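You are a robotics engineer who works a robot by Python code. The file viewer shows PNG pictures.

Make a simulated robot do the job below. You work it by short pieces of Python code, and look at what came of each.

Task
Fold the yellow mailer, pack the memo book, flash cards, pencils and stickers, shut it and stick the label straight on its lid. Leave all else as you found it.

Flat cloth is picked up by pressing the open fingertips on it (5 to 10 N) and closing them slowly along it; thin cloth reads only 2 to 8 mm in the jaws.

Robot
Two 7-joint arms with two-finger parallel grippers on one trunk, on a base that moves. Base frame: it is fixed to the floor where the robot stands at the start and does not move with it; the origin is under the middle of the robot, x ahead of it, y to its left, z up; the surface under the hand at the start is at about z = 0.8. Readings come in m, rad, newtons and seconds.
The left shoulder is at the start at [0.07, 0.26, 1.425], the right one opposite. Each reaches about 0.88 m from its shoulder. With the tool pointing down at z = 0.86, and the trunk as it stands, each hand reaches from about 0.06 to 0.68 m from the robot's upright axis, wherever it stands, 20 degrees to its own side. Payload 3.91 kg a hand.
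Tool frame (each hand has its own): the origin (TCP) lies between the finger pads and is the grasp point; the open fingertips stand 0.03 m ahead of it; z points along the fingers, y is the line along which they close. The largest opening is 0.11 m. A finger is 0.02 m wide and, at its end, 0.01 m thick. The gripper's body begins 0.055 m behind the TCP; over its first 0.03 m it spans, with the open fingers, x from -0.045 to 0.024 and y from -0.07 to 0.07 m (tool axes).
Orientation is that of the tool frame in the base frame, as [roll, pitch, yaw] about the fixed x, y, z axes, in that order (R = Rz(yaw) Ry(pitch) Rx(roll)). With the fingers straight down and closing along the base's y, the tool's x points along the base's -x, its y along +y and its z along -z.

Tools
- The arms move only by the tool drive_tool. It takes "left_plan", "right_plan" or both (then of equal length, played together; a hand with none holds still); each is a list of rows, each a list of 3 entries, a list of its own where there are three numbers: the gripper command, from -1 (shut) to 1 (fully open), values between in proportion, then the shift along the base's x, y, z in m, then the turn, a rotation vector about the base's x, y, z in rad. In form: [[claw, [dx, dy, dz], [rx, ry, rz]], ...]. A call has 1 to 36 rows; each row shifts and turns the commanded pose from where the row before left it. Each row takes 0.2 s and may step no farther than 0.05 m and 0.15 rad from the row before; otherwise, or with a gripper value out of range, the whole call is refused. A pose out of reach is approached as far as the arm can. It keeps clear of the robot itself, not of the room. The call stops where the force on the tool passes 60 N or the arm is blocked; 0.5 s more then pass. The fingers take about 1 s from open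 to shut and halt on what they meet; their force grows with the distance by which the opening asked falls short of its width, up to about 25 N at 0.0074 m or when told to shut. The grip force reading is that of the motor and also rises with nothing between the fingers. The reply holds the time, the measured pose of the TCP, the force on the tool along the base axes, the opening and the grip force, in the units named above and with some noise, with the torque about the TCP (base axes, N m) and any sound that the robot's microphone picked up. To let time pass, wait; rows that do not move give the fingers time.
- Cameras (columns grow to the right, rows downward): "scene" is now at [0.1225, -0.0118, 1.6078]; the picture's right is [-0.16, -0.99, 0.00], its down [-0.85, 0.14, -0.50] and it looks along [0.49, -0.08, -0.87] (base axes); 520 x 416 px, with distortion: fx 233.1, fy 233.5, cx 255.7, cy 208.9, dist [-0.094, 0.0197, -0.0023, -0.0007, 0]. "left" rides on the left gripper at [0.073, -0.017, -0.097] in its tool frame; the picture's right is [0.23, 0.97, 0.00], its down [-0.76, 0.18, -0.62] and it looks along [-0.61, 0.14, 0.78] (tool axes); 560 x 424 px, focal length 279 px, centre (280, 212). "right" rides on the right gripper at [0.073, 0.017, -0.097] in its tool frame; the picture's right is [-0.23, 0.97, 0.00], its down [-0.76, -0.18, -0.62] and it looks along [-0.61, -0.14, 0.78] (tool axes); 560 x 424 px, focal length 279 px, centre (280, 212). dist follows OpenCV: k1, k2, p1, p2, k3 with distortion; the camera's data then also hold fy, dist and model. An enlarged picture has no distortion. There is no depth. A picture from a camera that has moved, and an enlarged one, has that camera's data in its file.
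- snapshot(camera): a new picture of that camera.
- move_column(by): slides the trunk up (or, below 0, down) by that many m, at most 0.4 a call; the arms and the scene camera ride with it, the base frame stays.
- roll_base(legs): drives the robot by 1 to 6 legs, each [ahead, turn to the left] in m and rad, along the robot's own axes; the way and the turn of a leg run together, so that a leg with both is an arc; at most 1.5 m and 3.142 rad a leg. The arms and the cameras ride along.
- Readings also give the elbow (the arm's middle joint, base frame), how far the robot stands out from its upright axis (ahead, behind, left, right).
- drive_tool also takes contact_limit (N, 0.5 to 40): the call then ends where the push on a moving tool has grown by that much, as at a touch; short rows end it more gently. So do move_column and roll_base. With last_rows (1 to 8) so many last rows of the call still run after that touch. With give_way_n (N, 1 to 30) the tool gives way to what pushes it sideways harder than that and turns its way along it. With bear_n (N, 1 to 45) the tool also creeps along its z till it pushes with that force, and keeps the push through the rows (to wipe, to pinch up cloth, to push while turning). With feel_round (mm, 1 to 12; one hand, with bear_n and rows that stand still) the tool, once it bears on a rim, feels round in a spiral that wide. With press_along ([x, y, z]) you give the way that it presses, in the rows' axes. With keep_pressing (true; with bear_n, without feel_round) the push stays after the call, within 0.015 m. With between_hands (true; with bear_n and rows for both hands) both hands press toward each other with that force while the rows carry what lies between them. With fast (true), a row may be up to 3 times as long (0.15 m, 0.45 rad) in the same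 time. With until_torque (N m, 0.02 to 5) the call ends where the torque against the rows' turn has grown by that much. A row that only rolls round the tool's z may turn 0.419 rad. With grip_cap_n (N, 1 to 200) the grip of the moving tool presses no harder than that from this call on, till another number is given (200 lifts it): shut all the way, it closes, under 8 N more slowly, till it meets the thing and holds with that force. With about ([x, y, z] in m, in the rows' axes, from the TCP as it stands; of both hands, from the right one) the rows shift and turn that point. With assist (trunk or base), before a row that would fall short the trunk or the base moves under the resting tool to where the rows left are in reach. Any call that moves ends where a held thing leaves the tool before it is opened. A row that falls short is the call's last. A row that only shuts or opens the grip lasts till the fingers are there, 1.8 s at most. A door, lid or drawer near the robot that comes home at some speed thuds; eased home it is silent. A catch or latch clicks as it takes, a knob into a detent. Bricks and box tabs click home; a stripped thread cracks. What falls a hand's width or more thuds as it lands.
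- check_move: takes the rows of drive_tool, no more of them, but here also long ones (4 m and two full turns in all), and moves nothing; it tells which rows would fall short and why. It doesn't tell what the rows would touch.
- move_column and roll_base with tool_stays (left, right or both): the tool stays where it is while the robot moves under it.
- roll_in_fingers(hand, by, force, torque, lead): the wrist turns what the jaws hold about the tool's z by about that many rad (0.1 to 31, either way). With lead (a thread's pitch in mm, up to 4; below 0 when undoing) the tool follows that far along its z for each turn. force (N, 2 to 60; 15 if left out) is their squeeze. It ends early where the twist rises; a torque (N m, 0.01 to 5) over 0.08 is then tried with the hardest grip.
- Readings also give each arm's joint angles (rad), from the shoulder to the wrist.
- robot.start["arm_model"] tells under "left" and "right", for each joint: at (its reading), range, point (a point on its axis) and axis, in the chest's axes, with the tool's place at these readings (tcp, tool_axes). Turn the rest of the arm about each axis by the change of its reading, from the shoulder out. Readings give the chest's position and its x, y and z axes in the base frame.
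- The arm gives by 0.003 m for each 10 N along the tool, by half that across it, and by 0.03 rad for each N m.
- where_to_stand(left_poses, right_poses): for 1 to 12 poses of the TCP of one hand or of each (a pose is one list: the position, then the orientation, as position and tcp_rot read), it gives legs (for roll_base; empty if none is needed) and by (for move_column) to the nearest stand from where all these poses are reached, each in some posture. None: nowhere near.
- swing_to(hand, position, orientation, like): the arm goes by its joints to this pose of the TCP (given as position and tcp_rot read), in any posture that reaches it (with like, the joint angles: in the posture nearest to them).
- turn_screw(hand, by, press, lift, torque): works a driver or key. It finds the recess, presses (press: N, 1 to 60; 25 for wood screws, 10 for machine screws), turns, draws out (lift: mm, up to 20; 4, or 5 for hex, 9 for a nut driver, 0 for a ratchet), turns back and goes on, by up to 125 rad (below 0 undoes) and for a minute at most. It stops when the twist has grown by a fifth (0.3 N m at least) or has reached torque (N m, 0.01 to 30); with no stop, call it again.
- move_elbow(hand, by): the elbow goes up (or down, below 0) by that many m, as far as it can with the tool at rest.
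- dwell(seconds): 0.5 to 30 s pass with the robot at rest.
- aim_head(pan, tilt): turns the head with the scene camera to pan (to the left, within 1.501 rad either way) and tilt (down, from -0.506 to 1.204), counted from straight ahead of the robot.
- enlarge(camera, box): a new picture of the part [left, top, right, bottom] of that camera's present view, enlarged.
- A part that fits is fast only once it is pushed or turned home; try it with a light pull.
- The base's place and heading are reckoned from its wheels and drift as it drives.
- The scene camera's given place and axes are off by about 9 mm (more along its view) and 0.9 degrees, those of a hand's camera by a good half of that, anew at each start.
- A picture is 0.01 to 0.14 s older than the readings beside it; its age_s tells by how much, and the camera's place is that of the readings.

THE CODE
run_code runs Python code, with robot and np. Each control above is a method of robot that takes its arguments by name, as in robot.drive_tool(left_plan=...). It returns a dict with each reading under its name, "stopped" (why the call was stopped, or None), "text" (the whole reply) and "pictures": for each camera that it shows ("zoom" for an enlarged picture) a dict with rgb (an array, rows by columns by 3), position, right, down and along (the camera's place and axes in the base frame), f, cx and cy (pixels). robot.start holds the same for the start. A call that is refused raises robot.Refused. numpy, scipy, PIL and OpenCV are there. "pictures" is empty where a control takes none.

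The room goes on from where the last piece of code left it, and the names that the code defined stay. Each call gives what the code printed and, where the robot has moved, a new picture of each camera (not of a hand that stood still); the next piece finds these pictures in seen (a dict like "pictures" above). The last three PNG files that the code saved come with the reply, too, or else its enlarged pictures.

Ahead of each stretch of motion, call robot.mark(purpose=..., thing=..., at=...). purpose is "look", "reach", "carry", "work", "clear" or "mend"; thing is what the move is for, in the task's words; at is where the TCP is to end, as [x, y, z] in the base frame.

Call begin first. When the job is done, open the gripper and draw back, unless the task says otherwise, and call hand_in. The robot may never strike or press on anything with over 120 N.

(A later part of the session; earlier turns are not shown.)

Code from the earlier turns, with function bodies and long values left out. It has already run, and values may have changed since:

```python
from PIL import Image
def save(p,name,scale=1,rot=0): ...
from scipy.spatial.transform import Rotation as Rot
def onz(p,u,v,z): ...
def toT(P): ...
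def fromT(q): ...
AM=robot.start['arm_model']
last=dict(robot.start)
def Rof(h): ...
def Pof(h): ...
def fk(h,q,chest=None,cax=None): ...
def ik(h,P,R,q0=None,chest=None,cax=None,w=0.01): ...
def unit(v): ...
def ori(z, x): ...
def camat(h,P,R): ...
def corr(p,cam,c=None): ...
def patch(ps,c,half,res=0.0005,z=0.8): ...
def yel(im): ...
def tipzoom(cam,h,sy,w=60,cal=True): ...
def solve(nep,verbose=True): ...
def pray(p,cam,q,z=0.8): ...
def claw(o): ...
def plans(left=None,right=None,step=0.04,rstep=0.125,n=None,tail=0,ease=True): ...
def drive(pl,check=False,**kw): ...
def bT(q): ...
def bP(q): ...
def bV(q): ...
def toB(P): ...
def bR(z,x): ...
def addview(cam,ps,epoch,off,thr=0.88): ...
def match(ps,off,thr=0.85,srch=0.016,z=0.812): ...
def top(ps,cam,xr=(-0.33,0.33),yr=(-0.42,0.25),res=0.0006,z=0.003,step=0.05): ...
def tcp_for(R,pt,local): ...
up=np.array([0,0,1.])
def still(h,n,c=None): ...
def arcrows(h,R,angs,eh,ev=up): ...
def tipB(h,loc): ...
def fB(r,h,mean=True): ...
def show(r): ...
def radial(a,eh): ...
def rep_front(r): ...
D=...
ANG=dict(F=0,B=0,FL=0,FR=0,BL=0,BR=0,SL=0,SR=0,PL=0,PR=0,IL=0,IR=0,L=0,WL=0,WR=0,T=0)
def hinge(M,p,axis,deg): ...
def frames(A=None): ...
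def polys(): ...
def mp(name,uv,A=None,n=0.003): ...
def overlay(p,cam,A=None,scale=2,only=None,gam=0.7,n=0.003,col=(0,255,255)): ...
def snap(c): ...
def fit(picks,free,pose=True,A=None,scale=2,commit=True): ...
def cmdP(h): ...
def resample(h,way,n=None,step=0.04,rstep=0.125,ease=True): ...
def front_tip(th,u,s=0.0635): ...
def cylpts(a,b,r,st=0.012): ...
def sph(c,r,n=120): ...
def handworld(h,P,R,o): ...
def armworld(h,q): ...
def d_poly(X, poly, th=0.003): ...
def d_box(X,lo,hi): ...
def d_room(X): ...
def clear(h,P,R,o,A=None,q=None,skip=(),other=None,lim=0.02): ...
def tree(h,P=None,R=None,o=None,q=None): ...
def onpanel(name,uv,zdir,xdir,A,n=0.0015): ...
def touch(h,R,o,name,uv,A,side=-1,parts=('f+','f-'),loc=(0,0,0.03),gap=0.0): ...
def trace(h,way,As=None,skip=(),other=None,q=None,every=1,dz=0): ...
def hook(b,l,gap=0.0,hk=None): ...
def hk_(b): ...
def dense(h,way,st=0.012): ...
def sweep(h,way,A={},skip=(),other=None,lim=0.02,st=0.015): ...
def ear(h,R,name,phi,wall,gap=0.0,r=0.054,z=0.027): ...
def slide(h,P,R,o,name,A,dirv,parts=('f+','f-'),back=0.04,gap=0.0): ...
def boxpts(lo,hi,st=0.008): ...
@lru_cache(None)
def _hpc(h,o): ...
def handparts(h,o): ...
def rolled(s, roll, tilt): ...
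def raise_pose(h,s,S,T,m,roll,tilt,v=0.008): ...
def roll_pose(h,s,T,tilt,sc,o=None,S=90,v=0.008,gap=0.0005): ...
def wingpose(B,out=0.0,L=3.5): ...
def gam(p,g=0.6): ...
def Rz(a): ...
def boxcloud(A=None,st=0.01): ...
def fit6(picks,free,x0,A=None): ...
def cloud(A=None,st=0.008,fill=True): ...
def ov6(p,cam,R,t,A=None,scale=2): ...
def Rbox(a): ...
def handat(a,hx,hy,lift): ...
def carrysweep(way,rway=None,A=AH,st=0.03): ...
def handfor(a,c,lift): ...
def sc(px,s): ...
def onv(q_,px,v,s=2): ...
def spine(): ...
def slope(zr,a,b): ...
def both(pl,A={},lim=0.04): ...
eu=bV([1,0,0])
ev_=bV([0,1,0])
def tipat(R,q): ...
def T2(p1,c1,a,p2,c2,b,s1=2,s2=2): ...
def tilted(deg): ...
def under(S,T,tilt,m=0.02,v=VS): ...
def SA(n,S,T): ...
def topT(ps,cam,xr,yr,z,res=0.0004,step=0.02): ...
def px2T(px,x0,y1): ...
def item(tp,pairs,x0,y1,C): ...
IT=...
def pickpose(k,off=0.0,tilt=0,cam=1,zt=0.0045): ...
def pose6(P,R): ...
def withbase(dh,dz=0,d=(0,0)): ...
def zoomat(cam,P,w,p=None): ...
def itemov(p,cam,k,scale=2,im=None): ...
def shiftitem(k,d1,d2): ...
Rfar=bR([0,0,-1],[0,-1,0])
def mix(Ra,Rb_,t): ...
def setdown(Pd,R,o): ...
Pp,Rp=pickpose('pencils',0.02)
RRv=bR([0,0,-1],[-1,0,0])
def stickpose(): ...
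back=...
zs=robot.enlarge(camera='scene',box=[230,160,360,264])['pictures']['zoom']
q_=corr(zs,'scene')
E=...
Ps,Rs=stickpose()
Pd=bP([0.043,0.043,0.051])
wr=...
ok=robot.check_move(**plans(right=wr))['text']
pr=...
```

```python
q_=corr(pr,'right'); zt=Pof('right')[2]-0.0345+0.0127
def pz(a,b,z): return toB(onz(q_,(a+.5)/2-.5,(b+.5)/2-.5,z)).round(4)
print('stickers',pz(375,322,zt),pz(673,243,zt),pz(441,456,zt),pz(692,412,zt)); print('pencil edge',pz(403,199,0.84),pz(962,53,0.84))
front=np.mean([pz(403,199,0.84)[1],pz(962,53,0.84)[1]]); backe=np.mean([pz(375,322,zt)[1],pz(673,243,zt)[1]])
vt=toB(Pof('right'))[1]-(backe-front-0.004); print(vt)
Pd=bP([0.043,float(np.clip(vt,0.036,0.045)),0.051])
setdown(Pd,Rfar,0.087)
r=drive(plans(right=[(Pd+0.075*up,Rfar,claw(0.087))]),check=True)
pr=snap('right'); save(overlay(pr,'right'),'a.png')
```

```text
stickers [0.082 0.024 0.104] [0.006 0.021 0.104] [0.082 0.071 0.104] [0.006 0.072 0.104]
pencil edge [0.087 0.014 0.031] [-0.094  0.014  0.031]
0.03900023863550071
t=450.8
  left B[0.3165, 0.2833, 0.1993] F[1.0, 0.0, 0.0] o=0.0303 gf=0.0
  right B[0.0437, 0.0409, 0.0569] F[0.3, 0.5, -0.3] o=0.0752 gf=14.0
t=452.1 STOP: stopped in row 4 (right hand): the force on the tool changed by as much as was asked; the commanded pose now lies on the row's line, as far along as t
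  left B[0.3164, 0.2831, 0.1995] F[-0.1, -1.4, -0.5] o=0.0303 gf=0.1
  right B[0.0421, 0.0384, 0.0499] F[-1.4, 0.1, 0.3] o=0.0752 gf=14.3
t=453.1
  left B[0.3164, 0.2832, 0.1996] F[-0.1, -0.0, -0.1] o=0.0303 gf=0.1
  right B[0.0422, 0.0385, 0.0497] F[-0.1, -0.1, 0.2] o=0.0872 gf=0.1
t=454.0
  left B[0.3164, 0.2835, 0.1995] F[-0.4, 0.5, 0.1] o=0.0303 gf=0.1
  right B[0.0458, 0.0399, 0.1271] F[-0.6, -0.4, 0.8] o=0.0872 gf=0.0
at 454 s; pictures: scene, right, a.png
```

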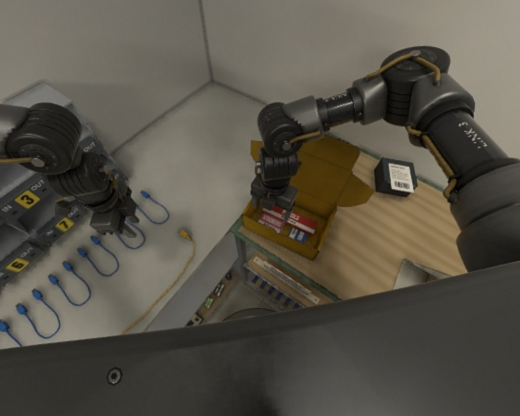

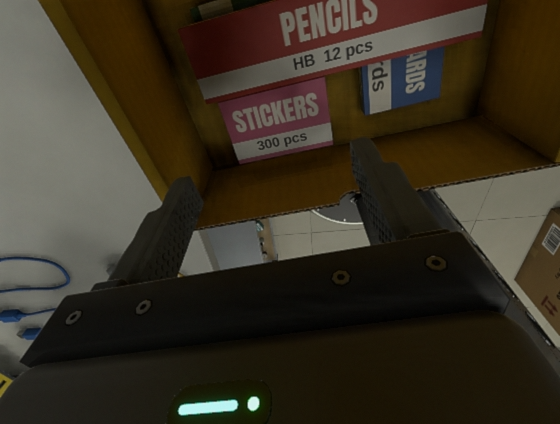

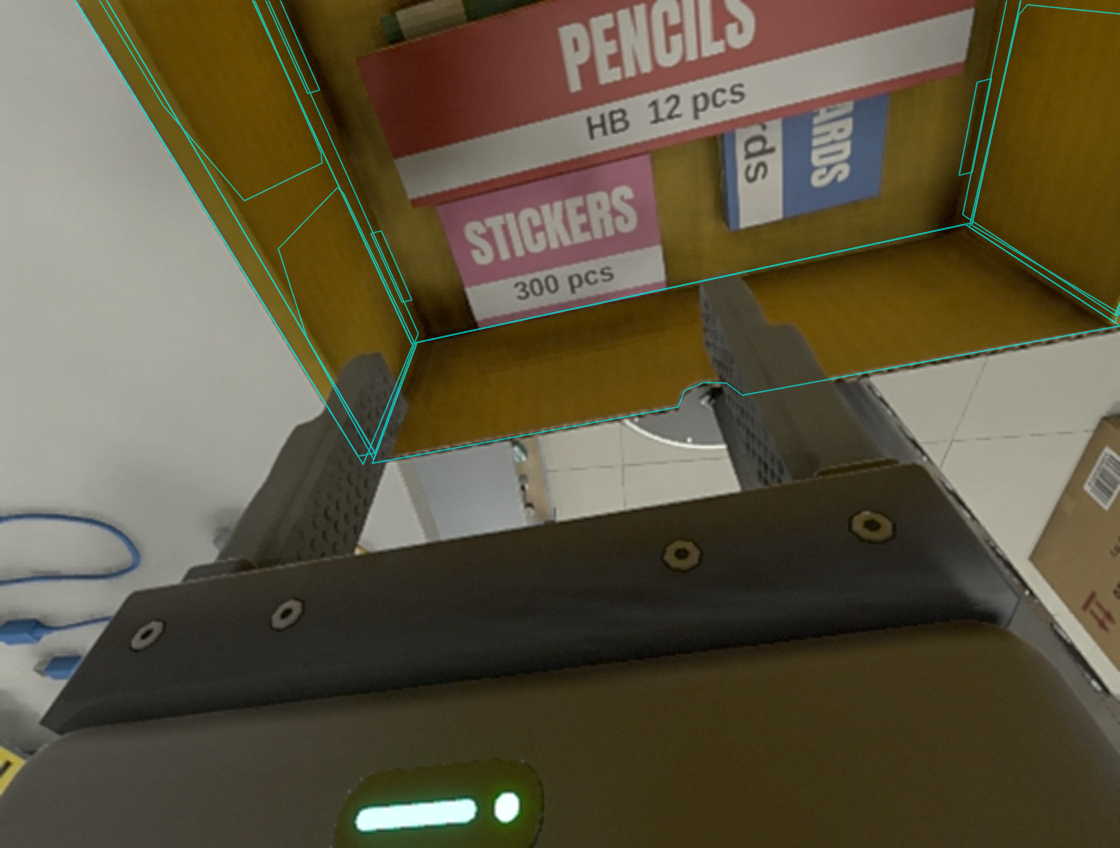

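```python
D['hz']=0.0015
def LA(th,W=0,T=0,B=None):
    B=float(np.interp(th,[70,84,92],[90.5,90,86])) if B is None else B
    return {'B':B,'L':180-B-th,'WL':W,'WR':W,'T':T}
def wingpose(h,A,t=45,a=0.109,d=0.060,back=0.0):
    s=1 if h=='left' else -1; t=np.radians(t)
    P,R=onpanel('WR' if s>0 else 'WL',(s*(0.1128+d),-0.1615-a),(-s*np.sin(t),np.cos(t),0),(-s*np.cos(t),-np.sin(t),0),A)
    return P-back*R[:,2],R
def flappose(A,back=0.0,t=90):
    t=np.radians(t); P,R=onpanel('T',(0.106,-0.315-0.042),(-np.sin(t),np.cos(t),0),(-np.cos(t),-np.sin(t),0),A); return P-back*R[:,2],R
base1=(list(last['chest position']),[list(a) for a in last['chest axes']],list(last['robot x, y, heading']))
def withb(hd=None,back=0,dz=0):
    O=np.array([*base1[2][:2],0]); C=np.array(base1[0]); A=np.array(base1[1]).T
    dh=0 if hd is None else hd-base1[2][2]; h=base1[2][2]+dh
    last['chest position']=(O+Rz(dh)@(C-O)+[-back*np.cos(h),-back*np.sin(h),dz]).tolist(); last['chest axes']=(Rz(dh)@A).T.tolist()
SEQ=[LA(91.5,W,50) for W in (0,30,60,93)]+[LA(th,93,50) for th in (75,62,52)]
def runseq(h,poses,As,q,skip,verbose=True,o=0.003):
    worst=0
    for (P,R),A in zip(poses,As):
        q,e=ik(h,P,R,q); worst=max(worst,e); el=toT(fk(h,q)[0][3])
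        if verbose: print('   ',q.round(2),'%.3f'%e,el.round(2),clear(h,P,R,o,A,q,skip,None,0.03)[:4])
    return q,worst
for hd,bk,dz in [(-0.35,0.0,0.0),(-0.35,0.08,0.0)]:
    withb(hd,bk,dz); print(hd,bk,dz)
    print(' right'); runseq('right',[wingpose('right',A) for A in SEQ],SEQ,np.array([1.3,0.8,-2.0,1.7,-0.6,0,-0.8]),('WL',))
    FS=[LA(91.5,0,T) for T in (0,55,112)]
    print(' left'); runseq('left',[flappose(A) for A in FS]+[wingpose('left',A) for A in SEQ],FS+SEQ,np.array([1.0,1.0,-1.7,1.2,-0.5,1.0,-1.5]),('WR','T'))
withb()
```

```text
-0.35 0.0 0.0
 right
    [ 1.54  0.7  -2.    1.78 -0.4   0.18 -1.88] 0.000 [0.1  0.48 1.3 ] []
    [ 1.49  0.72 -1.98  2.1  -0.39 -0.51 -1.42] 0.000 [0.11 0.48 1.28] []
    [ 1.61  0.3  -2.09  2.21 -1.   -1.01 -0.16] 0.001 [-0.05  0.51  1.32] []
    [ 1.77 -0.29 -2.28  2.   -1.44 -0.57  1.06] 0.000 [-0.25  0.44  1.37] []
    [ 1.72 -0.37 -2.46  1.98 -1.44 -0.73  1.2 ] 0.229 [-0.27  0.42  1.35] []
    [ 1.6  -0.37 -2.54  1.8  -1.44 -0.89  1.14] 0.419 [-0.27  0.42  1.3 ] []
    [ 1.19 -0.02 -2.39  1.77 -0.01 -1.98 -0.66] 0.224 [-0.15  0.45  1.16] [(6, 'j5', 'T'), (17, 'fore', 'T')]
 left
    [ 1.2   0.67 -1.59  1.23 -0.12  1.16 -2.03] 0.000 [-0.82  0.22  1.2 ] []
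    [ 1.24  0.73 -1.82  1.36  0.23  1.1  -2.83] 0.000 [-0.83  0.21  1.21] [(11, 'body', 'WR')]
    [ 1.21  0.47 -2.38  0.87  1.44  0.99 -2.97] 0.024 [-0.76  0.26  1.17] [(0, 'body', 'WR')]
    [ 1.72  0.52 -2.54  1.3   0.01  0.86 -1.99] 0.000 [-0.79  0.28  1.34] []
    [ 1.79  0.7  -2.5   1.75 -0.01  0.21 -1.7 ] 0.000 [-0.84  0.22  1.36] []
    [ 1.78  0.7  -2.46  2.07 -0.08 -0.48 -1.29] 0.000 [-0.83  0.23  1.36] []
    [ 1.84  0.21 -2.45  2.16 -0.81 -0.94  0.11] 0.001 [-0.69  0.33  1.39] []
    [ 1.51  0.41 -2.32  2.24 -0.6  -1.54 -0.34] 0.001 [-0.75  0.3   1.28] []
    [ 1.42  0.24 -2.51  2.17 -0.7  -1.89 -0.01] 0.000 [-0.7   0.33  1.24] []
    [ 1.35  0.19 -2.54  2.03 -0.77 -1.98  0.11] 0.094 [-0.68  0.33  1.21] [(13, 'j5', 'T')]
-0.35 0.08 0.0
 right
    [ 1.59  0.55 -2.1   1.45 -0.31  0.41 -1.86] 0.000 [0.07 0.42 1.31] []
    [ 1.56  0.62 -2.05  1.82 -0.33 -0.28 -1.42] 0.000 [0.09 0.42 1.3 ] []
    [ 1.56  0.41 -1.98  1.96 -0.75 -0.83 -0.62] 0.000 [0.02 0.43 1.3 ] []
    [ 1.64 -0.07 -2.07  1.71 -1.44 -0.68  0.56] 0.000 [-0.16  0.4   1.33] []
    [ 1.67 -0.37 -2.48  1.77 -1.44 -0.76  1.07] 0.075 [-0.25  0.35  1.33] []
    [ 1.53 -0.37 -2.54  1.57 -1.44 -0.94  1.  ] 0.253 [-0.25  0.35  1.28] []
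    [ 1.21 -0.01 -2.33  1.69 -0.04 -1.98 -0.69] 0.050 [-0.13  0.38  1.16] []
 left
    [ 1.24  0.4  -1.63  0.65 -0.05  1.48 -1.95] 0.001 [-0.72  0.22  1.2 ] []
    [ 1.2   0.5  -1.77  0.84  0.48  1.37 -2.53] 0.000 [-0.75  0.19  1.18] [(11, 'body', 'WR')]
    [ 1.    0.19 -1.42  0.2   1.05  1.85 -2.97] 0.009 [-0.64  0.22  1.12] [(0, 'body', 'WR')]
    [ 1.25  0.21 -2.38  0.06  0.91  1.55 -1.14] 0.001 [-0.66  0.24  1.18] []
    [ 1.21  0.28 -2.54  0.06  1.14  1.2  -0.62] 0.241 [-0.69  0.22  1.16] []
    [ 1.18  0.22 -2.54  0.06  0.71  0.97 -0.65] 0.546 [-0.67  0.22  1.15] []
    [ 1.41 -0.21 -1.71  0.06 -1.01 -0.06 -1.36] 0.612 [-0.5   0.29  1.25] []
    [ 1.06 -0.37 -2.54  0.06 -0.54 -0.3  -0.54] 0.798 [-0.44  0.24  1.13] [(0, 'j5', 'L'), (0, 'j5', 'T'), (1, 'fore', 'T')]
    [ 0.53 -0.13 -1.65  0.06  1.11 -0.07 -1.68] 0.639 [-0.49  0.12  0.99] [(8, 'j5', 'cart'), (26, 'fore', 'cart')]
    [ 0.47 -0.09 -1.74  0.06  1.29 -0.1  -1.62] 0.507 [-0.49  0.09  0.98] [(21, 'j5', 'side')]
at 454 s; pictures: none, as the robot has not moved
```

```python
import inspect
ps={c:snap(c) for c in ('scene','left','right')}
Image.fromarray(overlay(ps['scene'],'scene',ANG)).save('a.png')
save(ps['left'],'b.png',1.5); 
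Image.fromarray(overlay(ps['right'],'right',ANG)).save('c.png')
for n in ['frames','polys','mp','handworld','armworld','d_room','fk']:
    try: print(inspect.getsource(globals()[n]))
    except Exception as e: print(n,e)
print({k:v for k,v in last.items() if k not in ('text','pictures')})
```

```text
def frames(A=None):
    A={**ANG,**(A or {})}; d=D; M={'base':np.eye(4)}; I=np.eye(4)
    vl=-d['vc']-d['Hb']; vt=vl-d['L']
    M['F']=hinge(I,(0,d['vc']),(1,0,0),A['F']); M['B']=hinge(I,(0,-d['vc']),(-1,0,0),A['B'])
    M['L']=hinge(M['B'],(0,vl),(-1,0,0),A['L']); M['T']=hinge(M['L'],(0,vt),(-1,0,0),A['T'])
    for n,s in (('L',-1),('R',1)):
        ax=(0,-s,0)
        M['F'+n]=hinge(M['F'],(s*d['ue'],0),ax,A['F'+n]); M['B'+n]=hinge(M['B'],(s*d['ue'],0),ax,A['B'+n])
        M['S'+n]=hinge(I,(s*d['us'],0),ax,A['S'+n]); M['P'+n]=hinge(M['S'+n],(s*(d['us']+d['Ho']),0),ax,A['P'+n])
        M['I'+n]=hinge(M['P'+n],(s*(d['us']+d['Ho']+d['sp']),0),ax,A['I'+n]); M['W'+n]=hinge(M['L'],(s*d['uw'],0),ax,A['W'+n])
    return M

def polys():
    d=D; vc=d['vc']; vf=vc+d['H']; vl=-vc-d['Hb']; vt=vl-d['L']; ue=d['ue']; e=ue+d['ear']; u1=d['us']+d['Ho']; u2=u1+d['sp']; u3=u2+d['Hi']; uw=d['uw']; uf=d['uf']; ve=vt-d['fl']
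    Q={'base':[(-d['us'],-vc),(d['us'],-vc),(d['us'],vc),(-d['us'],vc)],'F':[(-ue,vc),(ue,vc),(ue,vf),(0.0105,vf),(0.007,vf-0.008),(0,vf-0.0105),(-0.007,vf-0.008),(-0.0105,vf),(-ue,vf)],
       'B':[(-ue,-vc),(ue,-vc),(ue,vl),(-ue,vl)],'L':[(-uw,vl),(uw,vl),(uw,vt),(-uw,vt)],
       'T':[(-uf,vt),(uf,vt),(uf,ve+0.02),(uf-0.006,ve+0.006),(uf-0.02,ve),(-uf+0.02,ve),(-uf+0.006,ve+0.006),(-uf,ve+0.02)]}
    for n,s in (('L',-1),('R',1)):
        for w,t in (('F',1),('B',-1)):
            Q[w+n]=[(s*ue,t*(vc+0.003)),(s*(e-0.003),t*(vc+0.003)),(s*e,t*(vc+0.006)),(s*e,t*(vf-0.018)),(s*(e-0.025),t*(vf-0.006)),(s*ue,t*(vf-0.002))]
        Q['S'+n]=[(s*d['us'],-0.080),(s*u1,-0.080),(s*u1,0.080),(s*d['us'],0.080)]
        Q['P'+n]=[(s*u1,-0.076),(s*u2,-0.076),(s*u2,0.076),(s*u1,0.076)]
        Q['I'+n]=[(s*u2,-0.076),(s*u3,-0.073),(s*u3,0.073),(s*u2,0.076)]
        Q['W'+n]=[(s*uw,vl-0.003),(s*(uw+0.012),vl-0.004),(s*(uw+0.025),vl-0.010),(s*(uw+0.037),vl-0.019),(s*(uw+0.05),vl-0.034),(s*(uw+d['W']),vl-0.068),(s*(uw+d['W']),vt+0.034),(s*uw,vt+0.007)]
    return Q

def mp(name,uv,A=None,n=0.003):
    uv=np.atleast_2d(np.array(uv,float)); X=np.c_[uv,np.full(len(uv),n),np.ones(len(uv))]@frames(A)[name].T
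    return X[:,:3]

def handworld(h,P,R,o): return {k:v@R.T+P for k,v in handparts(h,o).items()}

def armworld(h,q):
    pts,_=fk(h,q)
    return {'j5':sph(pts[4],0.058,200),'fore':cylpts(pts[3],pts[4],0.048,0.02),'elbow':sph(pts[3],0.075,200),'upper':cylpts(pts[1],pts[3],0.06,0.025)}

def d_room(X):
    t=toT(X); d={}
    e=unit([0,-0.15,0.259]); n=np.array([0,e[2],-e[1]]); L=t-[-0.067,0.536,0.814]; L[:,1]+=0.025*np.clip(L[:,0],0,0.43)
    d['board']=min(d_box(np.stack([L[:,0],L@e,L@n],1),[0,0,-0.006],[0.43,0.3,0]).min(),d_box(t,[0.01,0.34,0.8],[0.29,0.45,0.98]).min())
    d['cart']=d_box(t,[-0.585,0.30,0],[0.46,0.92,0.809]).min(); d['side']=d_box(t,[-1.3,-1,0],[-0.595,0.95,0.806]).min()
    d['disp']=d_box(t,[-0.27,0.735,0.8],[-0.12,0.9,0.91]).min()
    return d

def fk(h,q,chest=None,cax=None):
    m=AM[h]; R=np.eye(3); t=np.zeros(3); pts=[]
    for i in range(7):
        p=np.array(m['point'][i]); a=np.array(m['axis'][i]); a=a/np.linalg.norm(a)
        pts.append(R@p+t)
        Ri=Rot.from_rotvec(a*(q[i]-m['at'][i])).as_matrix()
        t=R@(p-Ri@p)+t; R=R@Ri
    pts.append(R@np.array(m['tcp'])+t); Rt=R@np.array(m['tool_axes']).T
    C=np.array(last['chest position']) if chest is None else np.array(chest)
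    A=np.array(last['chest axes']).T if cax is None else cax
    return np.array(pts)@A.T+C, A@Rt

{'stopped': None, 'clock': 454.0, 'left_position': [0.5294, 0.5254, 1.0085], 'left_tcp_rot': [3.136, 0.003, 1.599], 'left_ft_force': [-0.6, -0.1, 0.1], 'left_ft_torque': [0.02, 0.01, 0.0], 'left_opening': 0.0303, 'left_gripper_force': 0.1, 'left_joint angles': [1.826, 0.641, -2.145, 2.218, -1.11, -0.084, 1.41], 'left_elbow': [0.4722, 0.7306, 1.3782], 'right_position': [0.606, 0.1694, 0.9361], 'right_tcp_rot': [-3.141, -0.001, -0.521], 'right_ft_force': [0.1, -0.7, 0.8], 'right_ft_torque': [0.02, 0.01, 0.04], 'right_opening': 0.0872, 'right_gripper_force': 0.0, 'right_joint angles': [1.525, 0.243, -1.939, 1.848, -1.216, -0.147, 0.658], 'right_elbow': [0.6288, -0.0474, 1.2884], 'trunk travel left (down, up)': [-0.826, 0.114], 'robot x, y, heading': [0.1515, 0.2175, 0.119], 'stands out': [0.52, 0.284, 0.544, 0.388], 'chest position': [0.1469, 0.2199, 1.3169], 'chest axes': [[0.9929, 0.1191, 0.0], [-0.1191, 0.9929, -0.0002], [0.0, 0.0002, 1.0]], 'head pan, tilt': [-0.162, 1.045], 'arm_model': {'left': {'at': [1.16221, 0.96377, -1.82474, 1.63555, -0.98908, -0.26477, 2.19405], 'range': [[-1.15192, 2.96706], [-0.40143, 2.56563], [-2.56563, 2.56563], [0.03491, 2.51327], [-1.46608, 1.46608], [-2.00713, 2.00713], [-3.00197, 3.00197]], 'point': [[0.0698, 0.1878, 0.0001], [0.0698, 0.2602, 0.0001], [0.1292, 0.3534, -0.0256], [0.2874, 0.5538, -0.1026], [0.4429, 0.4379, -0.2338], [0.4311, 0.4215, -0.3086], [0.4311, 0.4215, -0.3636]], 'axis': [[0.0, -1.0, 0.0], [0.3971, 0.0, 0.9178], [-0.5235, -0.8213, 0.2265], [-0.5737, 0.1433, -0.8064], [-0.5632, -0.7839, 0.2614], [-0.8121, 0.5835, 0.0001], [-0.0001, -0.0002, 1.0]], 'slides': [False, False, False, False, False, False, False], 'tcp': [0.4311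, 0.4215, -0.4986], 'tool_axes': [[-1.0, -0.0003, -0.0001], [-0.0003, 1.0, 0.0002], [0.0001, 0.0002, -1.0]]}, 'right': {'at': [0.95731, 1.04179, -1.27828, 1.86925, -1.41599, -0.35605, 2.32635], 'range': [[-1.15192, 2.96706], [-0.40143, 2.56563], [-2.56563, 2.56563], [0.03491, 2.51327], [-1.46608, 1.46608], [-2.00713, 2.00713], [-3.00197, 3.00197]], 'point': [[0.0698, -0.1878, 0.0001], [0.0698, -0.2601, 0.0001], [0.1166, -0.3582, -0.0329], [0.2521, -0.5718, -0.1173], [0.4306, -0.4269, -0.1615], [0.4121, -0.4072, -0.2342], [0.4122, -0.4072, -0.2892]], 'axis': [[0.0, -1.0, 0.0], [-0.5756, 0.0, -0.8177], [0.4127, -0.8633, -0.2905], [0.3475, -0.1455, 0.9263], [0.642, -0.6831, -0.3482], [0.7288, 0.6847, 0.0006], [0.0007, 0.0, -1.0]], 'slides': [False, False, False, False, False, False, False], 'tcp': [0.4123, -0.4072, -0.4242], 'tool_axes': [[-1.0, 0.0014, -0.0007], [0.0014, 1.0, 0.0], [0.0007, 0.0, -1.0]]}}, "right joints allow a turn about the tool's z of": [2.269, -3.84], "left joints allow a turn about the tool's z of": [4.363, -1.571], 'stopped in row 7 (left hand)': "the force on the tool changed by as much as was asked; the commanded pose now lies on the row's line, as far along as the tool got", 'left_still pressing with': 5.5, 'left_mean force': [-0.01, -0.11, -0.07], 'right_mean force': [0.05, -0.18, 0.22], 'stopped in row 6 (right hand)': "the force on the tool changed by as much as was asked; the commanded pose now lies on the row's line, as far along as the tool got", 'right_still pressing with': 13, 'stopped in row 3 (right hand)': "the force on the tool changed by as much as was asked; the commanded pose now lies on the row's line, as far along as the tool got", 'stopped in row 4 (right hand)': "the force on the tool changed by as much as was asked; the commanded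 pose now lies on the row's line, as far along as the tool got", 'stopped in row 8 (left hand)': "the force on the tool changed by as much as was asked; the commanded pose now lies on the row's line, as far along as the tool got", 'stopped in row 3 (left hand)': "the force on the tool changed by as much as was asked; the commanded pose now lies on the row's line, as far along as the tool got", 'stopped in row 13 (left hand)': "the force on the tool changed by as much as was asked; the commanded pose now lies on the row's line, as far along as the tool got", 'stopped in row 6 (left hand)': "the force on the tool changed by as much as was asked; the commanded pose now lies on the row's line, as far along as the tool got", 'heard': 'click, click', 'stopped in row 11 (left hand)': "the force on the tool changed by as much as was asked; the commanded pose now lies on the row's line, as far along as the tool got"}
at 454 s; pictures: a.png, b.png, c.png
```

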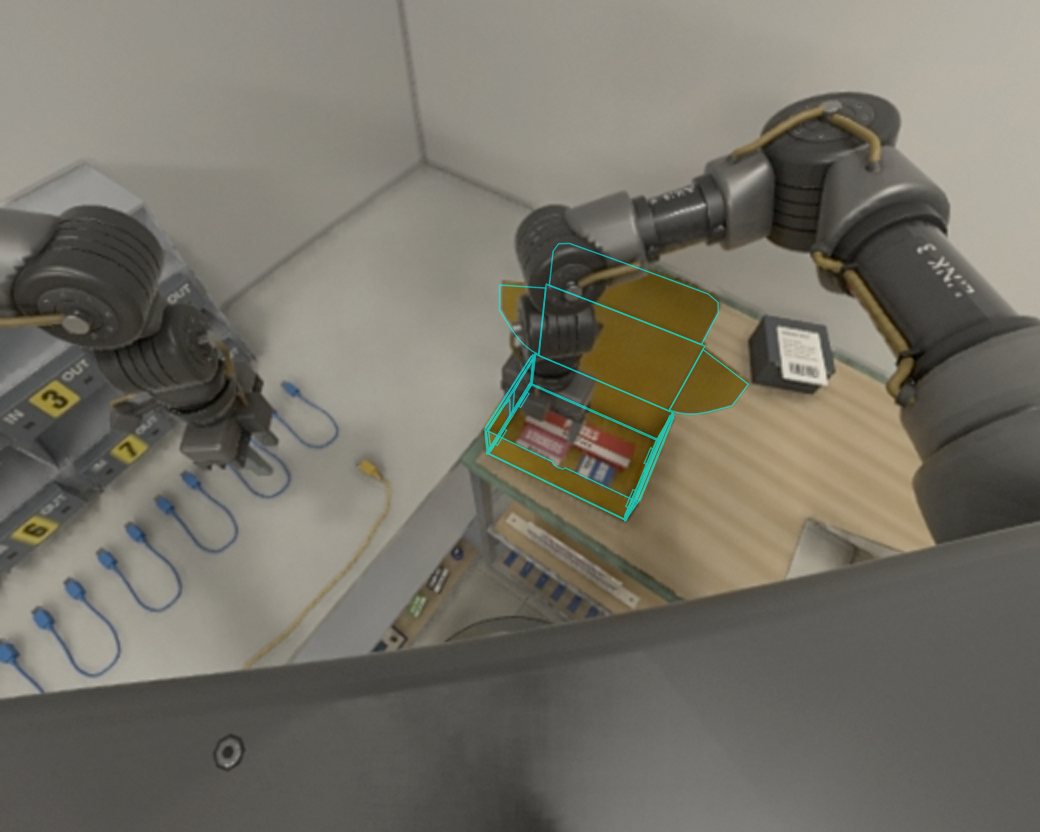

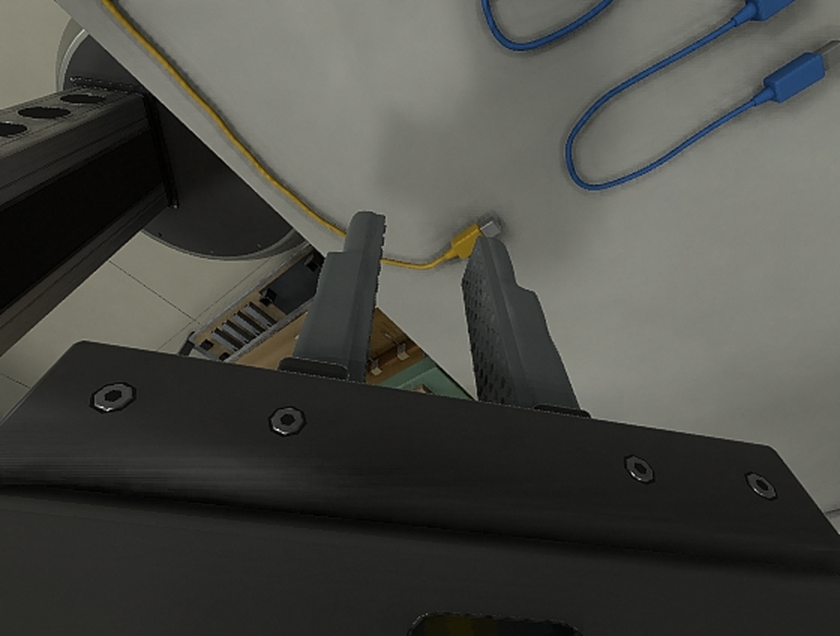

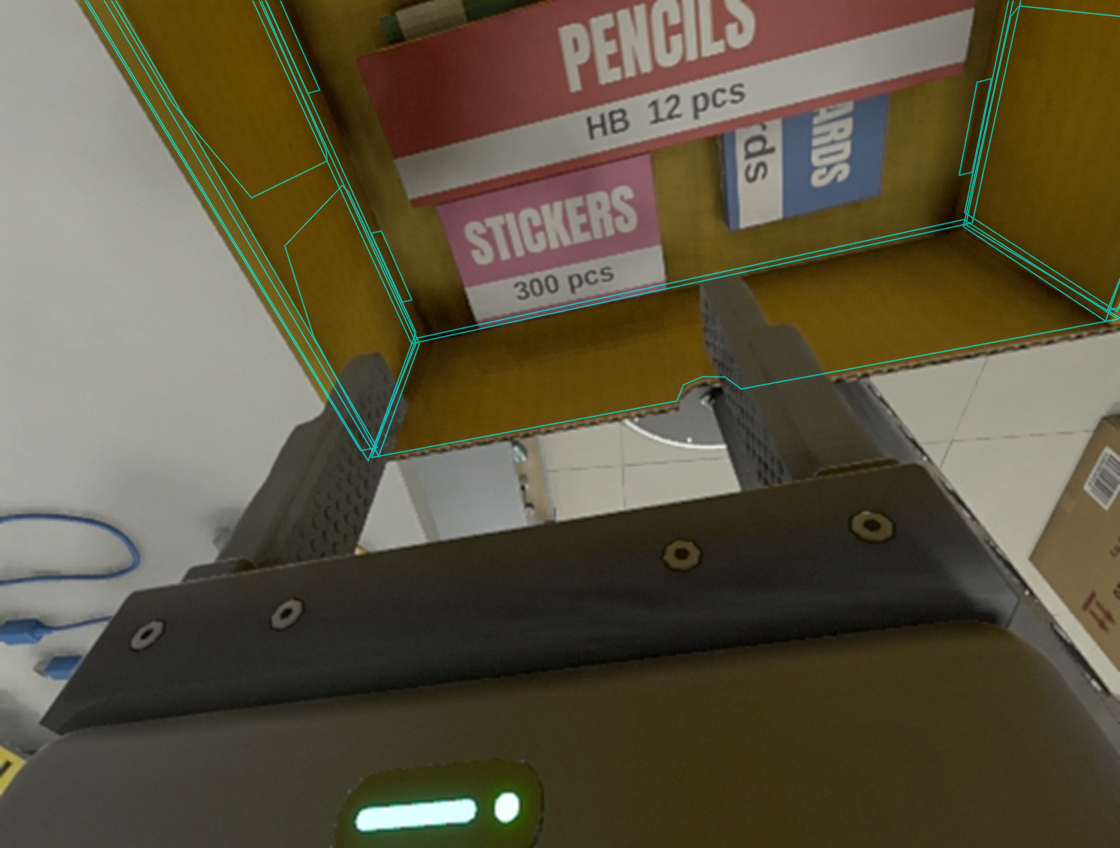

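```python
print(base1)
# floor things seen by the right camera
p=corr(ps['right'],'right')
for uv in [(1032,560),(1115,420),(1060,610),(650,437),(715,445)]:
    print(uv,toT(onz(p,uv[0]/2,uv[1]/2,0.0)).round(2),toT(onz(p,uv[0]/2,uv[1]/2,0.3)).round(2))
print(toB(np.array([*base1[2][:2],0])))
```

```text
([0.1469, 0.2199, 1.3169], [[0.9929, 0.1191, 0.0], [-0.1191, 0.9929, -0.0002], [0.0, 0.0002, 1.0]], [0.1515, 0.2175, 0.119])
(1032, 560) [ 0.71 -1.05  0.  ] [ 0.37 -0.61  0.3 ]
(1115, 420) [ 0.71 -0.52  0.  ] [ 0.37 -0.23  0.3 ]
(1060, 610) [ 0.9  -1.33  0.  ] [ 0.5  -0.81  0.3 ]
(650, 437) [-0.38 -0.41  0.  ] [-0.41 -0.16  0.3 ]
(715, 445) [-0.22 -0.46  0.  ] [-0.3  -0.19  0.3 ]
[-0.139  0.458 -0.809]
at 454 s; pictures: none, as the robot has not moved
```

```python
import time, itertools
def seqtest(h,poses,seeds):
    rg=np.array(AM[h]['range']); best=None
    for q0 in seeds:
        q,e=ik(h,*poses[0],q0,w=0.003); q,e=ik(h,*poses[0],q)
        qs=[q]; em=e
        for P,R in poses[1:]:
            q,e=ik(h,P,R,q); em=max(em,e); qs.append(q)
        qs=np.array(qs); mg=np.minimum(qs-rg[:,0],rg[:,1]-qs).min(); tr=np.abs(np.diff(qs,axis=0)).max()
        if best is None or (em>0.004,-mg)<(best[0]>0.004,-best[1]): best=(em,mg,tr,qs)
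    return best
def wingseq(h,t,**k):
    As=[LA(91.5,W,0) for W in (0,32,64,96)]+[LA(th,96,50) for th in (78,65,52)]
    return [wingpose(h,A,t,**k) for A in As],As
t0=time.time()
for hd in (0.119,-0.15,-0.35,-0.55):
  for back in (0.0,0.12,0.22):
    s=''
    for dz in (0,):
      for t in (30,45):
        withb(hd,back,dz)
        for h in ('left','right'):
            b=seqtest(h,wingseq(h,t)[0],[np.array(last[h+'_joint angles'])])
            s+=' | t%d %s e%.3f m%.2f'%(t,h[0],b[0],b[1])
    print(hd,back,s)
withb(); print(time.time()-t0)
```

```text
0.119 0.0  | t30 l e0.728 m0.03 | t30 r e0.442 m0.03 | t45 l e0.722 m0.03 | t45 r e0.468 m0.03
0.119 0.12  | t30 l e0.448 m0.03 | t30 r e0.345 m0.03 | t45 l e0.481 m0.03 | t45 r e0.356 m0.03
0.119 0.22  | t30 l e0.660 m0.03 | t30 r e0.154 m0.03 | t45 l e0.712 m0.03 | t45 r e0.170 m0.03
-0.15 0.0  | t30 l e0.868 m0.03 | t30 r e0.411 m0.03 | t45 l e0.867 m0.03 | t45 r e0.630 m0.03
-0.15 0.12  | t30 l e0.585 m0.03 | t30 r e0.220 m0.03 | t45 l e0.564 m0.03 | t45 r e0.228 m0.03
-0.15 0.22  | t30 l e0.516 m0.03 | t30 r e0.006 m0.03 | t45 l e0.561 m0.03 | t45 r e0.102 m0.03
-0.35 0.0  | t30 l e0.676 m0.03 | t30 r e0.379 m0.03 | t45 l e0.944 m0.03 | t45 r e0.385 m0.03
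-0.35 0.12  | t30 l e0.384 m0.03 | t30 r e0.131 m0.03 | t45 l e0.675 m0.03 | t45 r e0.140 m0.03
-0.35 0.22  | t30 l e0.393 m0.03 | t30 r e0.006 m0.03 | t45 l e0.434 m0.03 | t45 r e0.000 m0.18
-0.55 0.0  | t30 l e0.012 m0.03 | t30 r e0.198 m0.03 | t45 l e0.200 m0.03 | t45 r e0.341 m0.03
-0.55 0.12  | t30 l e0.000 m0.03 | t30 r e0.060 m0.03 | t45 l e0.001 m0.03 | t45 r e0.074 m0.03
-0.55 0.22  | t30 l e0.571 m0.03 | t30 r e0.127 m0.03 | t45 l e0.545 m0.03 | t45 r e0.124 m0.09
21.023207664489746
at 454 s; pictures: none, as the robot has not moved
```

```python
def bfk(h,Q):
    m=AM[h]; n=len(Q); R=np.tile(np.eye(3),(n,1,1)); t=np.zeros((n,3)); pts=[]; axs=[]
    for i in range(7):
        p=np.array(m['point'][i]); a=np.array(m['axis'][i]); a=a/np.linalg.norm(a)
        pts.append(R@p+t); axs.append(R@a)
        K=np.array([[0,-a[2],a[1]],[a[2],0,-a[0]],[-a[1],a[0],0]]); d=(Q[:,i]-m['at'][i])[:,None,None]
        Ri=np.eye(3)+np.sin(d)*K+(1-np.cos(d))*(K@K)
        t=np.einsum('nij,nj->ni',R,p-Ri@p)+t; R=R@Ri
    return R@np.array(m['tcp'])+t,R@np.array(m['tool_axes']).T,np.stack(pts,1),np.stack(axs,1)
def bik(h,P,R,Q,it=40,mar=0.03,cen=0.0):
    # P,R in the chest's axes (one pose, or one per row of Q)
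    rg=np.array(AM[h]['range']); lo,hi=rg[:,0]+mar,rg[:,1]-mar; Q=np.clip(Q,lo,hi).copy()
    for k in range(it):
        p,Rt,pts,axs=bfk(h,Q)
        e=np.c_[(P-p)*3,Rot.from_matrix(R@Rt.transpose(0,2,1)).as_rotvec()]
        J=np.concatenate([3*np.cross(axs,p[:,None]-pts),axs],2).transpose(0,2,1)
        g=np.einsum('nij,ni->nj',J,e); act=((Q<=lo+1e-9)&(g<0))|((Q>=hi-1e-9)&(g>0))
        for rep in range(2):
            Jm=J*(~act)[:,None,:]; Ji=Jm.transpose(0,2,1)@np.linalg.inv(Jm@Jm.transpose(0,2,1)+(1e-4+0.02*np.minimum((e**2).sum(1),1))[:,None,None]*np.eye(6))
            dq=np.einsum('nij,nj->ni',Ji,e)
            if cen and k<it-4:
                z=cen*(np.exp(-(Q-lo)/0.2)-np.exp(-(hi-Q)/0.2))*(~act); dq+=z-np.einsum('nij,nj->ni',Ji@Jm,z)
            act=act|((Q<=lo+1e-9)&(dq<0))|((Q>=hi-1e-9)&(dq>0))
        dq*=np.minimum(1,0.4/np.maximum(np.abs(dq).max(1),1e-9))[:,None]; Q=np.clip(Q+dq,lo,hi)
    p,Rt,_,_=bfk(h,Q); e=np.c_[(P-p)*3,Rot.from_matrix(R@Rt.transpose(0,2,1)).as_rotvec()]
    return Q,np.linalg.norm(e,axis=1)
def toC(P,R):
    C=np.array(last['chest position']); A=np.array(last['chest axes']).T; return A.T@(P-C),A.T@R
rng=np.random.default_rng(0)
def allik(h,P,R,n=60):
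    rg=np.array(AM[h]['range']); Q,e=bik(h,*toC(P,R),rng.uniform(rg[:,0],rg[:,1],(n,7)),it=50); return Q[e<0.002]
def bseq(h,poses,n=60,Q=None,cen=0.1):
    rg=np.array(AM[h]['range'])
    if Q is None: Q=allik(h,*poses[0],n)
    if len(Q)==0: return None
    Qs=[]; E=np.zeros(len(Q))
    for P,R in poses:
        Q,e=bik(h,*toC(P,R),Q,it=12,cen=cen); Qs.append(Q); E=np.maximum(E,e)
    Qs=np.stack(Qs,1); mg=np.minimum(Qs-rg[:,0],rg[:,1]-Qs).min((1,2)); jump=np.abs(np.diff(Qs,axis=1)).max((1,2))
    i=np.argmax(mg-100*np.maximum(E-0.003,0)-5*np.maximum(jump-0.5,0)); return E[i],mg[i],jump[i],Qs[i]
def wingseq(h,t,**k):
    As=[LA(91.5,W,0) for W in (0,16,32,48,64,80,96)]+[LA(th,96,50) for th in (82,72,62,52)]
    return [wingpose(h,A,t,**k) for A in As],As
t0=time.time()
for hd in (0.119,-0.15,-0.35,-0.55):
  for back in (0.0,0.12,0.22):
    s=''
    for t in (30,45):
        withb(hd,back,0)
        for h in ('left','right'):
            b=bseq(h,wingseq(h,t)[0][::-1])
            s+=' | t%d %s '%(t,h[0])+('none            ' if b is None else 'e%.3f m%.2f j%.1f'%b[:3])
    print(hd,back,s)
withb(); print(time.time()-t0)
```

```text
0.119 0.0  | t30 l e0.048 m0.03 j1.0 | t30 r e0.383 m0.03 j1.3 | t45 l e0.076 m0.11 j1.0 | t45 r e0.379 m0.03 j1.7
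0.119 0.12  | t30 l e0.322 m0.03 j0.6 | t30 r e0.316 m0.03 j1.6 | t45 l e0.331 m0.03 j0.7 | t45 r e0.208 m0.03 j1.0
0.119 0.22  | t30 l e0.555 m0.03 j0.5 | t30 r e0.167 m0.03 j0.9 | t45 l e0.576 m0.03 j0.8 | t45 r e0.062 m0.03 j0.7
-0.15 0.0  | t30 l e0.000 m0.16 j0.5 | t30 r e0.375 m0.03 j1.2 | t45 l e0.000 m0.03 j0.7 | t45 r e0.274 m0.03 j0.8
-0.15 0.12  | t30 l e0.150 m0.03 j0.8 | t30 r e0.264 m0.03 j0.8 | t45 l e0.169 m0.03 j1.2 | t45 r e0.138 m0.03 j0.5
-0.15 0.22  | t30 l e0.409 m0.03 j0.5 | t30 r e0.052 m0.03 j0.4 | t45 l e0.416 m0.03 j0.8 | t45 r e0.000 m0.16 j0.5
-0.35 0.0  | t30 l e0.276 m0.03 j1.1 | t30 r e0.359 m0.03 j1.0 | t45 l e0.248 m0.03 j1.0 | t45 r e0.219 m0.03 j0.5
-0.35 0.12  | t30 l e0.000 m0.03 j0.5 | t30 r e0.147 m0.03 j0.8 | t45 l e0.031 m0.03 j0.8 | t45 r e0.098 m0.03 j0.7
-0.35 0.22  | t30 l e0.259 m0.03 j0.4 | t30 r e0.008 m0.03 j0.6 | t45 l e0.288 m0.03 j0.8 | t45 r e0.000 m0.18 j0.7
-0.55 0.0  | t30 l none             | t30 r e0.242 m0.03 j0.9 | t45 l none             | t45 r e0.235 m0.03 j0.4
-0.55 0.12  | t30 l e0.000 m0.03 j0.5 | t30 r e0.070 m0.03 j0.8 | t45 l e0.000 m0.08 j0.7 | t45 r e0.000 m0.15 j0.5
-0.55 0.22  | t30 l e0.106 m0.03 j0.7 | t30 r e0.161 m0.03 j0.7 | t45 l e0.154 m0.03 j0.7 | t45 r e0.144 m0.21 j0.8
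12.184983253479004
at 454 s; pictures: none, as the robot has not moved
```

```python
t0=time.time()
for hd in (-0.40,-0.50,-0.60):
  for back in (0.10,0.14,0.18):
    s=''
    for dz in (-0.2,-0.1,0,0.1):
        withb(hd,back,dz); s+=' | %+.1f'%dz
        for h in ('left','right'):
            b=bseq(h,wingseq(h,45)[0][::-1],n=40)
            s+=' '+h[0]+(' none     ' if b is None else (' m%.2f j%.1f'%b[1:3] if b[0]<0.003 else ' e%.3f   '%b[0]))
    print(hd,back,s)
withb(); print(time.time()-t0)
```

```text
-0.4 0.1  | -0.2 l e0.356    r none      | -0.1 l m0.08 j0.6 r e0.288    | +0.0 l m0.03 j1.5 r e0.115    | +0.1 l e0.034    r m0.20 j0.4
-0.4 0.14  | -0.2 l m0.05 j0.6 r e0.313    | -0.1 l m0.06 j0.6 r e0.208    | +0.0 l e0.068    r m0.11 j0.5 | +0.1 l e0.145    r m0.16 j0.4
-0.4 0.18  | -0.2 l e0.097    r e0.230    | -0.1 l e0.110    r e0.097    | +0.0 l e0.147    r m0.15 j0.6 | +0.1 l e0.243    r e0.023   
-0.5 0.1  | -0.2 l e0.393    r none      | -0.1 l e0.266    r e0.196    | +0.0 l m0.06 j0.7 r m0.09 j0.4 | +0.1 l m0.03 j0.8 r m0.16 j0.4
-0.5 0.14  | -0.2 l e0.322    r e0.249    | -0.1 l m0.20 j0.5 r e0.136    | +0.0 l m0.03 j0.6 r m0.18 j0.6 | +0.1 l e0.072    r m0.09 j0.5
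-0.5 0.18  | -0.2 l e0.012    r e0.138    | -0.1 l e0.026    r e0.059    | +0.0 l e0.102    r m0.16 j0.6 | +0.1 l e0.174    r e0.096   
-0.6 0.1  | -0.2 l e0.424    r e0.302    | -0.1 l e0.322    r e0.189    | +0.0 l e0.174    r m0.12 j0.5 | +0.1 l m0.13 j1.1 r m0.08 j0.5
-0.6 0.14  | -0.2 l e0.383    r e0.180    | -0.1 l e0.230    r e0.100    | +0.0 l m0.09 j0.6 r m0.13 j0.6 | +0.1 l m0.05 j0.8 r e0.105   
-0.6 0.18  | -0.2 l e0.302    r e0.103    | -0.1 l m0.22 j0.5 r e0.004    | +0.0 l m0.08 j0.7 r e0.103    | +0.1 l e0.101    r e0.158   
14.35495114326477
at 454 s; pictures: none, as the robot has not moved
```

```python
def wingpose2(h,A,t=10,a=0.109,d=0.050,back=0.0):
    s=1 if h=='left' else -1; t=np.radians(t)
    P,R=onpanel('WR' if s>0 else 'WL',(s*(0.1128+d),-0.1615-a),(-s*np.sin(t),np.cos(t),0),(s*np.cos(t),np.sin(t),0),A)
    return P-back*R[:,2],R
def wingseq2(h,t,th0=91.5,**k):
    As=[LA(th0+(78-th0)*W/96,W,0) for W in (0,16,32,48,64,80,96)]+[LA(th,96,0) for th in (70,62,54,46)]
    return [wingpose2(h,A,t,**k) for A in As],As
t0=time.time()
for hd in (-0.2,-0.35,-0.50):
  for back in (0.0,0.06,0.12):
    s=''
    for t,dz in ((0,0),(0,0.1),(15,0),(15,0.1)):
        withb(hd,back,dz); s+=' | t%d %+.1f'%(t,dz)
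        for h in ('left','right'):
            b=bseq(h,wingseq2(h,t)[0][::-1],n=40)
            s+=' '+h[0]+(' none     ' if b is None else (' m%.2f j%.1f'%b[1:3] if b[0]<0.003 else ' e%.3f   '%b[0]))
    print(hd,back,s)
withb(); print(time.time()-t0)
```

```text
-0.2 0.0  | t0 +0.0 l m0.03 j0.4 r none      | t0 +0.1 l m0.12 j0.3 r e0.108    | t15 +0.0 l e0.137    r e0.382    | t15 +0.1 l m0.14 j0.3 r e0.046   
-0.2 0.06  | t0 +0.0 l m0.12 j0.5 r e0.239    | t0 +0.1 l m0.22 j0.3 r e0.016    | t15 +0.0 l m0.04 j0.4 r e0.190    | t15 +0.1 l m0.15 j0.5 r m0.08 j0.5
-0.2 0.12  | t0 +0.0 l e0.034    r e0.148    | t0 +0.1 l e0.105    r m0.13 j0.3 | t15 +0.0 l e0.054    r e0.090    | t15 +0.1 l e0.145    r m0.20 j0.4
-0.35 0.0  | t0 +0.0 l e0.034    r e0.271    | t0 +0.1 l m0.05 j0.3 r e0.056    | t15 +0.0 l e0.220    r e0.361    | t15 +0.1 l m0.04 j0.4 r m0.05 j0.5
-0.35 0.06  | t0 +0.0 l m0.18 j0.4 r e0.181    | t0 +0.1 l m0.30 j0.5 r m0.09 j0.4 | t15 +0.0 l m0.07 j1.3 r e0.135    | t15 +0.1 l m0.19 j0.3 r m0.06 j0.5
-0.35 0.12  | t0 +0.0 l m0.03 j0.5 r e0.087    | t0 +0.1 l m0.16 j0.4 r m0.21 j0.2 | t15 +0.0 l m0.11 j0.4 r m0.05 j0.4 | t15 +0.1 l e0.026    r m0.23 j0.4
-0.5 0.0  | t0 +0.0 l e0.277    r e0.206    | t0 +0.1 l m0.08 j1.1 r m0.05 j0.3 | t15 +0.0 l e0.303    r e0.150    | t15 +0.1 l e0.087    r m0.06 j0.4
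-0.5 0.06  | t0 +0.0 l m0.03 j0.4 r e0.122    | t0 +0.1 l m0.08 j0.3 r m0.14 j0.2 | t15 +0.0 l e0.180    r e0.053    | t15 +0.1 l m0.08 j0.4 r m0.07 j0.3
-0.5 0.12  | t0 +0.0 l m0.20 j0.4 r m0.04 j0.3 | t0 +0.1 l m0.20 j0.5 r m0.15 j0.4 | t15 +0.0 l m0.03 j1.2 r m0.07 j0.3 | t15 +0.1 l m0.26 j0.5 r m0.18 j0.4
16.415905475616455
at 454 s; pictures: none, as the robot has not moved
```

```python
def flappose2(A,t=90,s=0.050,u=0.112,back=0.0,flip=1):
    t=np.radians(t); P,R=onpanel('T',(u,-0.315-s),(-np.sin(t),np.cos(t),0),(flip*np.cos(t),flip*np.sin(t),0),A); return P-back*R[:,2],R
def flapseq(t,flip=1):
    As=[LA(44+(27-44)*(T/103)**2,90,T) for T in np.linspace(0,103,8)]
    return [flappose2(A,t,flip=flip) for A in As],As
for hd,back in ((-0.35,0.06),(-0.35,0.10),(-0.42,0.08),(-0.42,0.12),(-0.5,0.06),(-0.5,0.12)):
  for dz in (0.0,0.1):
    s=''; withb(hd,back,dz)
    for t,flip in ((75,1),(90,1),(105,1),(120,1),(90,-1),(105,-1)):
        b=bseq('left',flapseq(t,flip)[0][::-1],n=40)
        s+=' | t%d %+d'%(t,flip)+(' none     ' if b is None else (' m%.2f j%.1f'%b[1:3] if b[0]<0.003 else ' e%.3f   '%b[0]))
    print(hd,back,dz,s)
withb()
```

```text
-0.35 0.06 0.0  | t75 +1 m0.57 j0.3 | t90 +1 m0.64 j0.3 | t105 +1 m0.57 j0.2 | t120 +1 m0.11 j0.3 | t90 -1 m0.30 j0.4 | t105 -1 m0.39 j0.2
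-0.35 0.06 0.1  | t75 +1 none      | t90 +1 m0.43 j0.2 | t105 +1 m0.39 j0.2 | t120 +1 e0.063    | t90 -1 m0.42 j0.3 | t105 -1 m0.31 j0.2
-0.35 0.1 0.0  | t75 +1 m0.44 j0.3 | t90 +1 m0.65 j0.3 | t105 +1 m0.34 j0.2 | t120 +1 m0.04 j0.4 | t90 -1 m0.34 j0.3 | t105 -1 m0.35 j0.2
-0.35 0.1 0.1  | t75 +1 none      | t90 +1 none      | t105 +1 m0.16 j0.3 | t120 +1 e0.140    | t90 -1 none      | t105 -1 m0.12 j0.3
-0.42 0.08 0.0  | t75 +1 m0.56 j0.3 | t90 +1 m0.67 j0.3 | t105 +1 m0.49 j0.2 | t120 +1 m0.13 j0.2 | t90 -1 m0.31 j0.4 | t105 -1 m0.43 j0.2
-0.42 0.08 0.1  | t75 +1 none      | t90 +1 m0.41 j0.3 | t105 +1 m0.38 j0.2 | t120 +1 e0.064    | t90 -1 m0.38 j0.3 | t105 -1 m0.32 j0.2
-0.42 0.12 0.0  | t75 +1 m0.44 j0.3 | t90 +1 m0.65 j0.3 | t105 +1 m0.44 j0.2 | t120 +1 m0.04 j0.3 | t90 -1 m0.36 j0.3 | t105 -1 m0.41 j0.2
-0.42 0.12 0.1  | t75 +1 none      | t90 +1 none      | t105 +1 m0.16 j0.3 | t120 +1 e0.149    | t90 -1 none      | t105 -1 m0.12 j0.2
-0.5 0.06 0.0  | t75 +1 m0.65 j0.3 | t90 +1 m0.85 j0.3 | t105 +1 m0.50 j0.3 | t120 +1 m0.23 j0.2 | t90 -1 m0.25 j0.4 | t105 -1 m0.38 j0.3
-0.5 0.06 0.1  | t75 +1 m0.21 j0.4 | t90 +1 m0.60 j0.3 | t105 +1 m0.48 j0.2 | t120 +1 m0.05 j0.3 | t90 -1 m0.41 j0.3 | t105 -1 m0.36 j0.2
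-0.5 0.12 0.0  | t75 +1 m0.52 j0.3 | t90 +1 m0.73 j0.3 | t105 +1 m0.41 j0.2 | t120 +1 m0.09 j0.2 | t90 -1 m0.33 j0.3 | t105 -1 m0.42 j0.2
-0.5 0.12 0.1  | t75 +1 none      | t90 +1 none      | t105 +1 m0.32 j0.3 | t120 +1 e0.108    | t90 -1 none      | t105 -1 m0.27 j0.3
at 454 s; pictures: none, as the robot has not moved
```

```python
def witharc(d,phi,dz,f=1.0):
    O=np.array([*base1[2][:2],0]); h0=base1[2][2]; C=np.array(base1[0]); A=np.array(base1[1]).T
    ph=phi*f; ch=d*f*(np.sinc(ph/2/np.pi)); O2=O+ch*np.array([np.cos(h0+ph/2),np.sin(h0+ph/2),0])
    last['chest position']=(O2+Rz(ph)@(C-O)+[0,0,dz]).tolist(); last['chest axes']=(Rz(ph)@A).T.tolist(); return O2
def wingseq2(h,t,th0=91.5,a=0.116,d=0.048):
    As=[LA(th0+(80-th0)*W/96,W,0) for W in (0,16,32,48,64,80,96)]+[LA(th,96,0) for th in (71,62,53,44)]
    return [wingpose2(h,A,t,a,d) for A in As],As
fmt=lambda b:(' none     ' if b is None else (' m%.2f j%.1f'%b[1:3] if b[0]<0.003 else ' e%.3f   '%b[0]))
for phi in (-0.50,-0.58,-0.66):
  for d in (-0.08,-0.11,-0.14):
    s=''
    for dz in (0.06,0.1):
        witharc(d,phi,dz); s+=' | %.2f'%dz
        s+=' L'+fmt(bseq('left',wingseq2('left',10)[0][::-1],n=40))+' R'+fmt(bseq('right',wingseq2('right',10)[0][::-1],n=40))+' F'+fmt(bseq('left',flapseq(100)[0][::-1],n=40))
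    print(phi,d,s)
withb()
```

```text
-0.5 -0.08  | 0.06 L m0.08 j0.3 R m0.09 j0.4 F m0.54 j0.2 | 0.10 L m0.19 j0.3 R m0.10 j0.4 F m0.43 j0.3
-0.5 -0.11  | 0.06 L m0.15 j0.3 R m0.13 j0.4 F m0.43 j0.2 | 0.10 L m0.27 j0.5 R m0.17 j0.4 F none     
-0.5 -0.14  | 0.06 L m0.23 j0.5 R m0.13 j0.4 F none      | 0.10 L e0.021    R m0.21 j0.5 F none     
-0.58 -0.08  | 0.06 L m0.03 j0.3 R m0.08 j0.4 F m0.59 j0.2 | 0.10 L m0.13 j0.3 R m0.10 j0.3 F m0.51 j0.2
-0.58 -0.11  | 0.06 L m0.10 j0.3 R m0.08 j0.3 F m0.50 j0.2 | 0.10 L m0.21 j0.3 R m0.18 j0.5 F m0.35 j0.3
-0.58 -0.14  | 0.06 L m0.17 j0.3 R m0.10 j0.4 F m0.36 j0.3 | 0.10 L m0.29 j0.4 R m0.13 j0.5 F none     
-0.66 -0.08  | 0.06 L m0.20 j1.0 R m0.03 j0.5 F m0.63 j0.2 | 0.10 L m0.09 j0.3 R m0.12 j0.4 F m0.55 j0.2
-0.66 -0.11  | 0.06 L m0.05 j0.3 R m0.05 j0.4 F m0.55 j0.2 | 0.10 L m0.15 j0.3 R m0.10 j0.5 F m0.45 j0.2
-0.66 -0.14  | 0.06 L m0.12 j0.3 R e0.004    F m0.45 j0.3 | 0.10 L m0.23 j0.3 R e0.040    F m0.20 j0.3
at 454 s; pictures: none, as the robot has not moved
```

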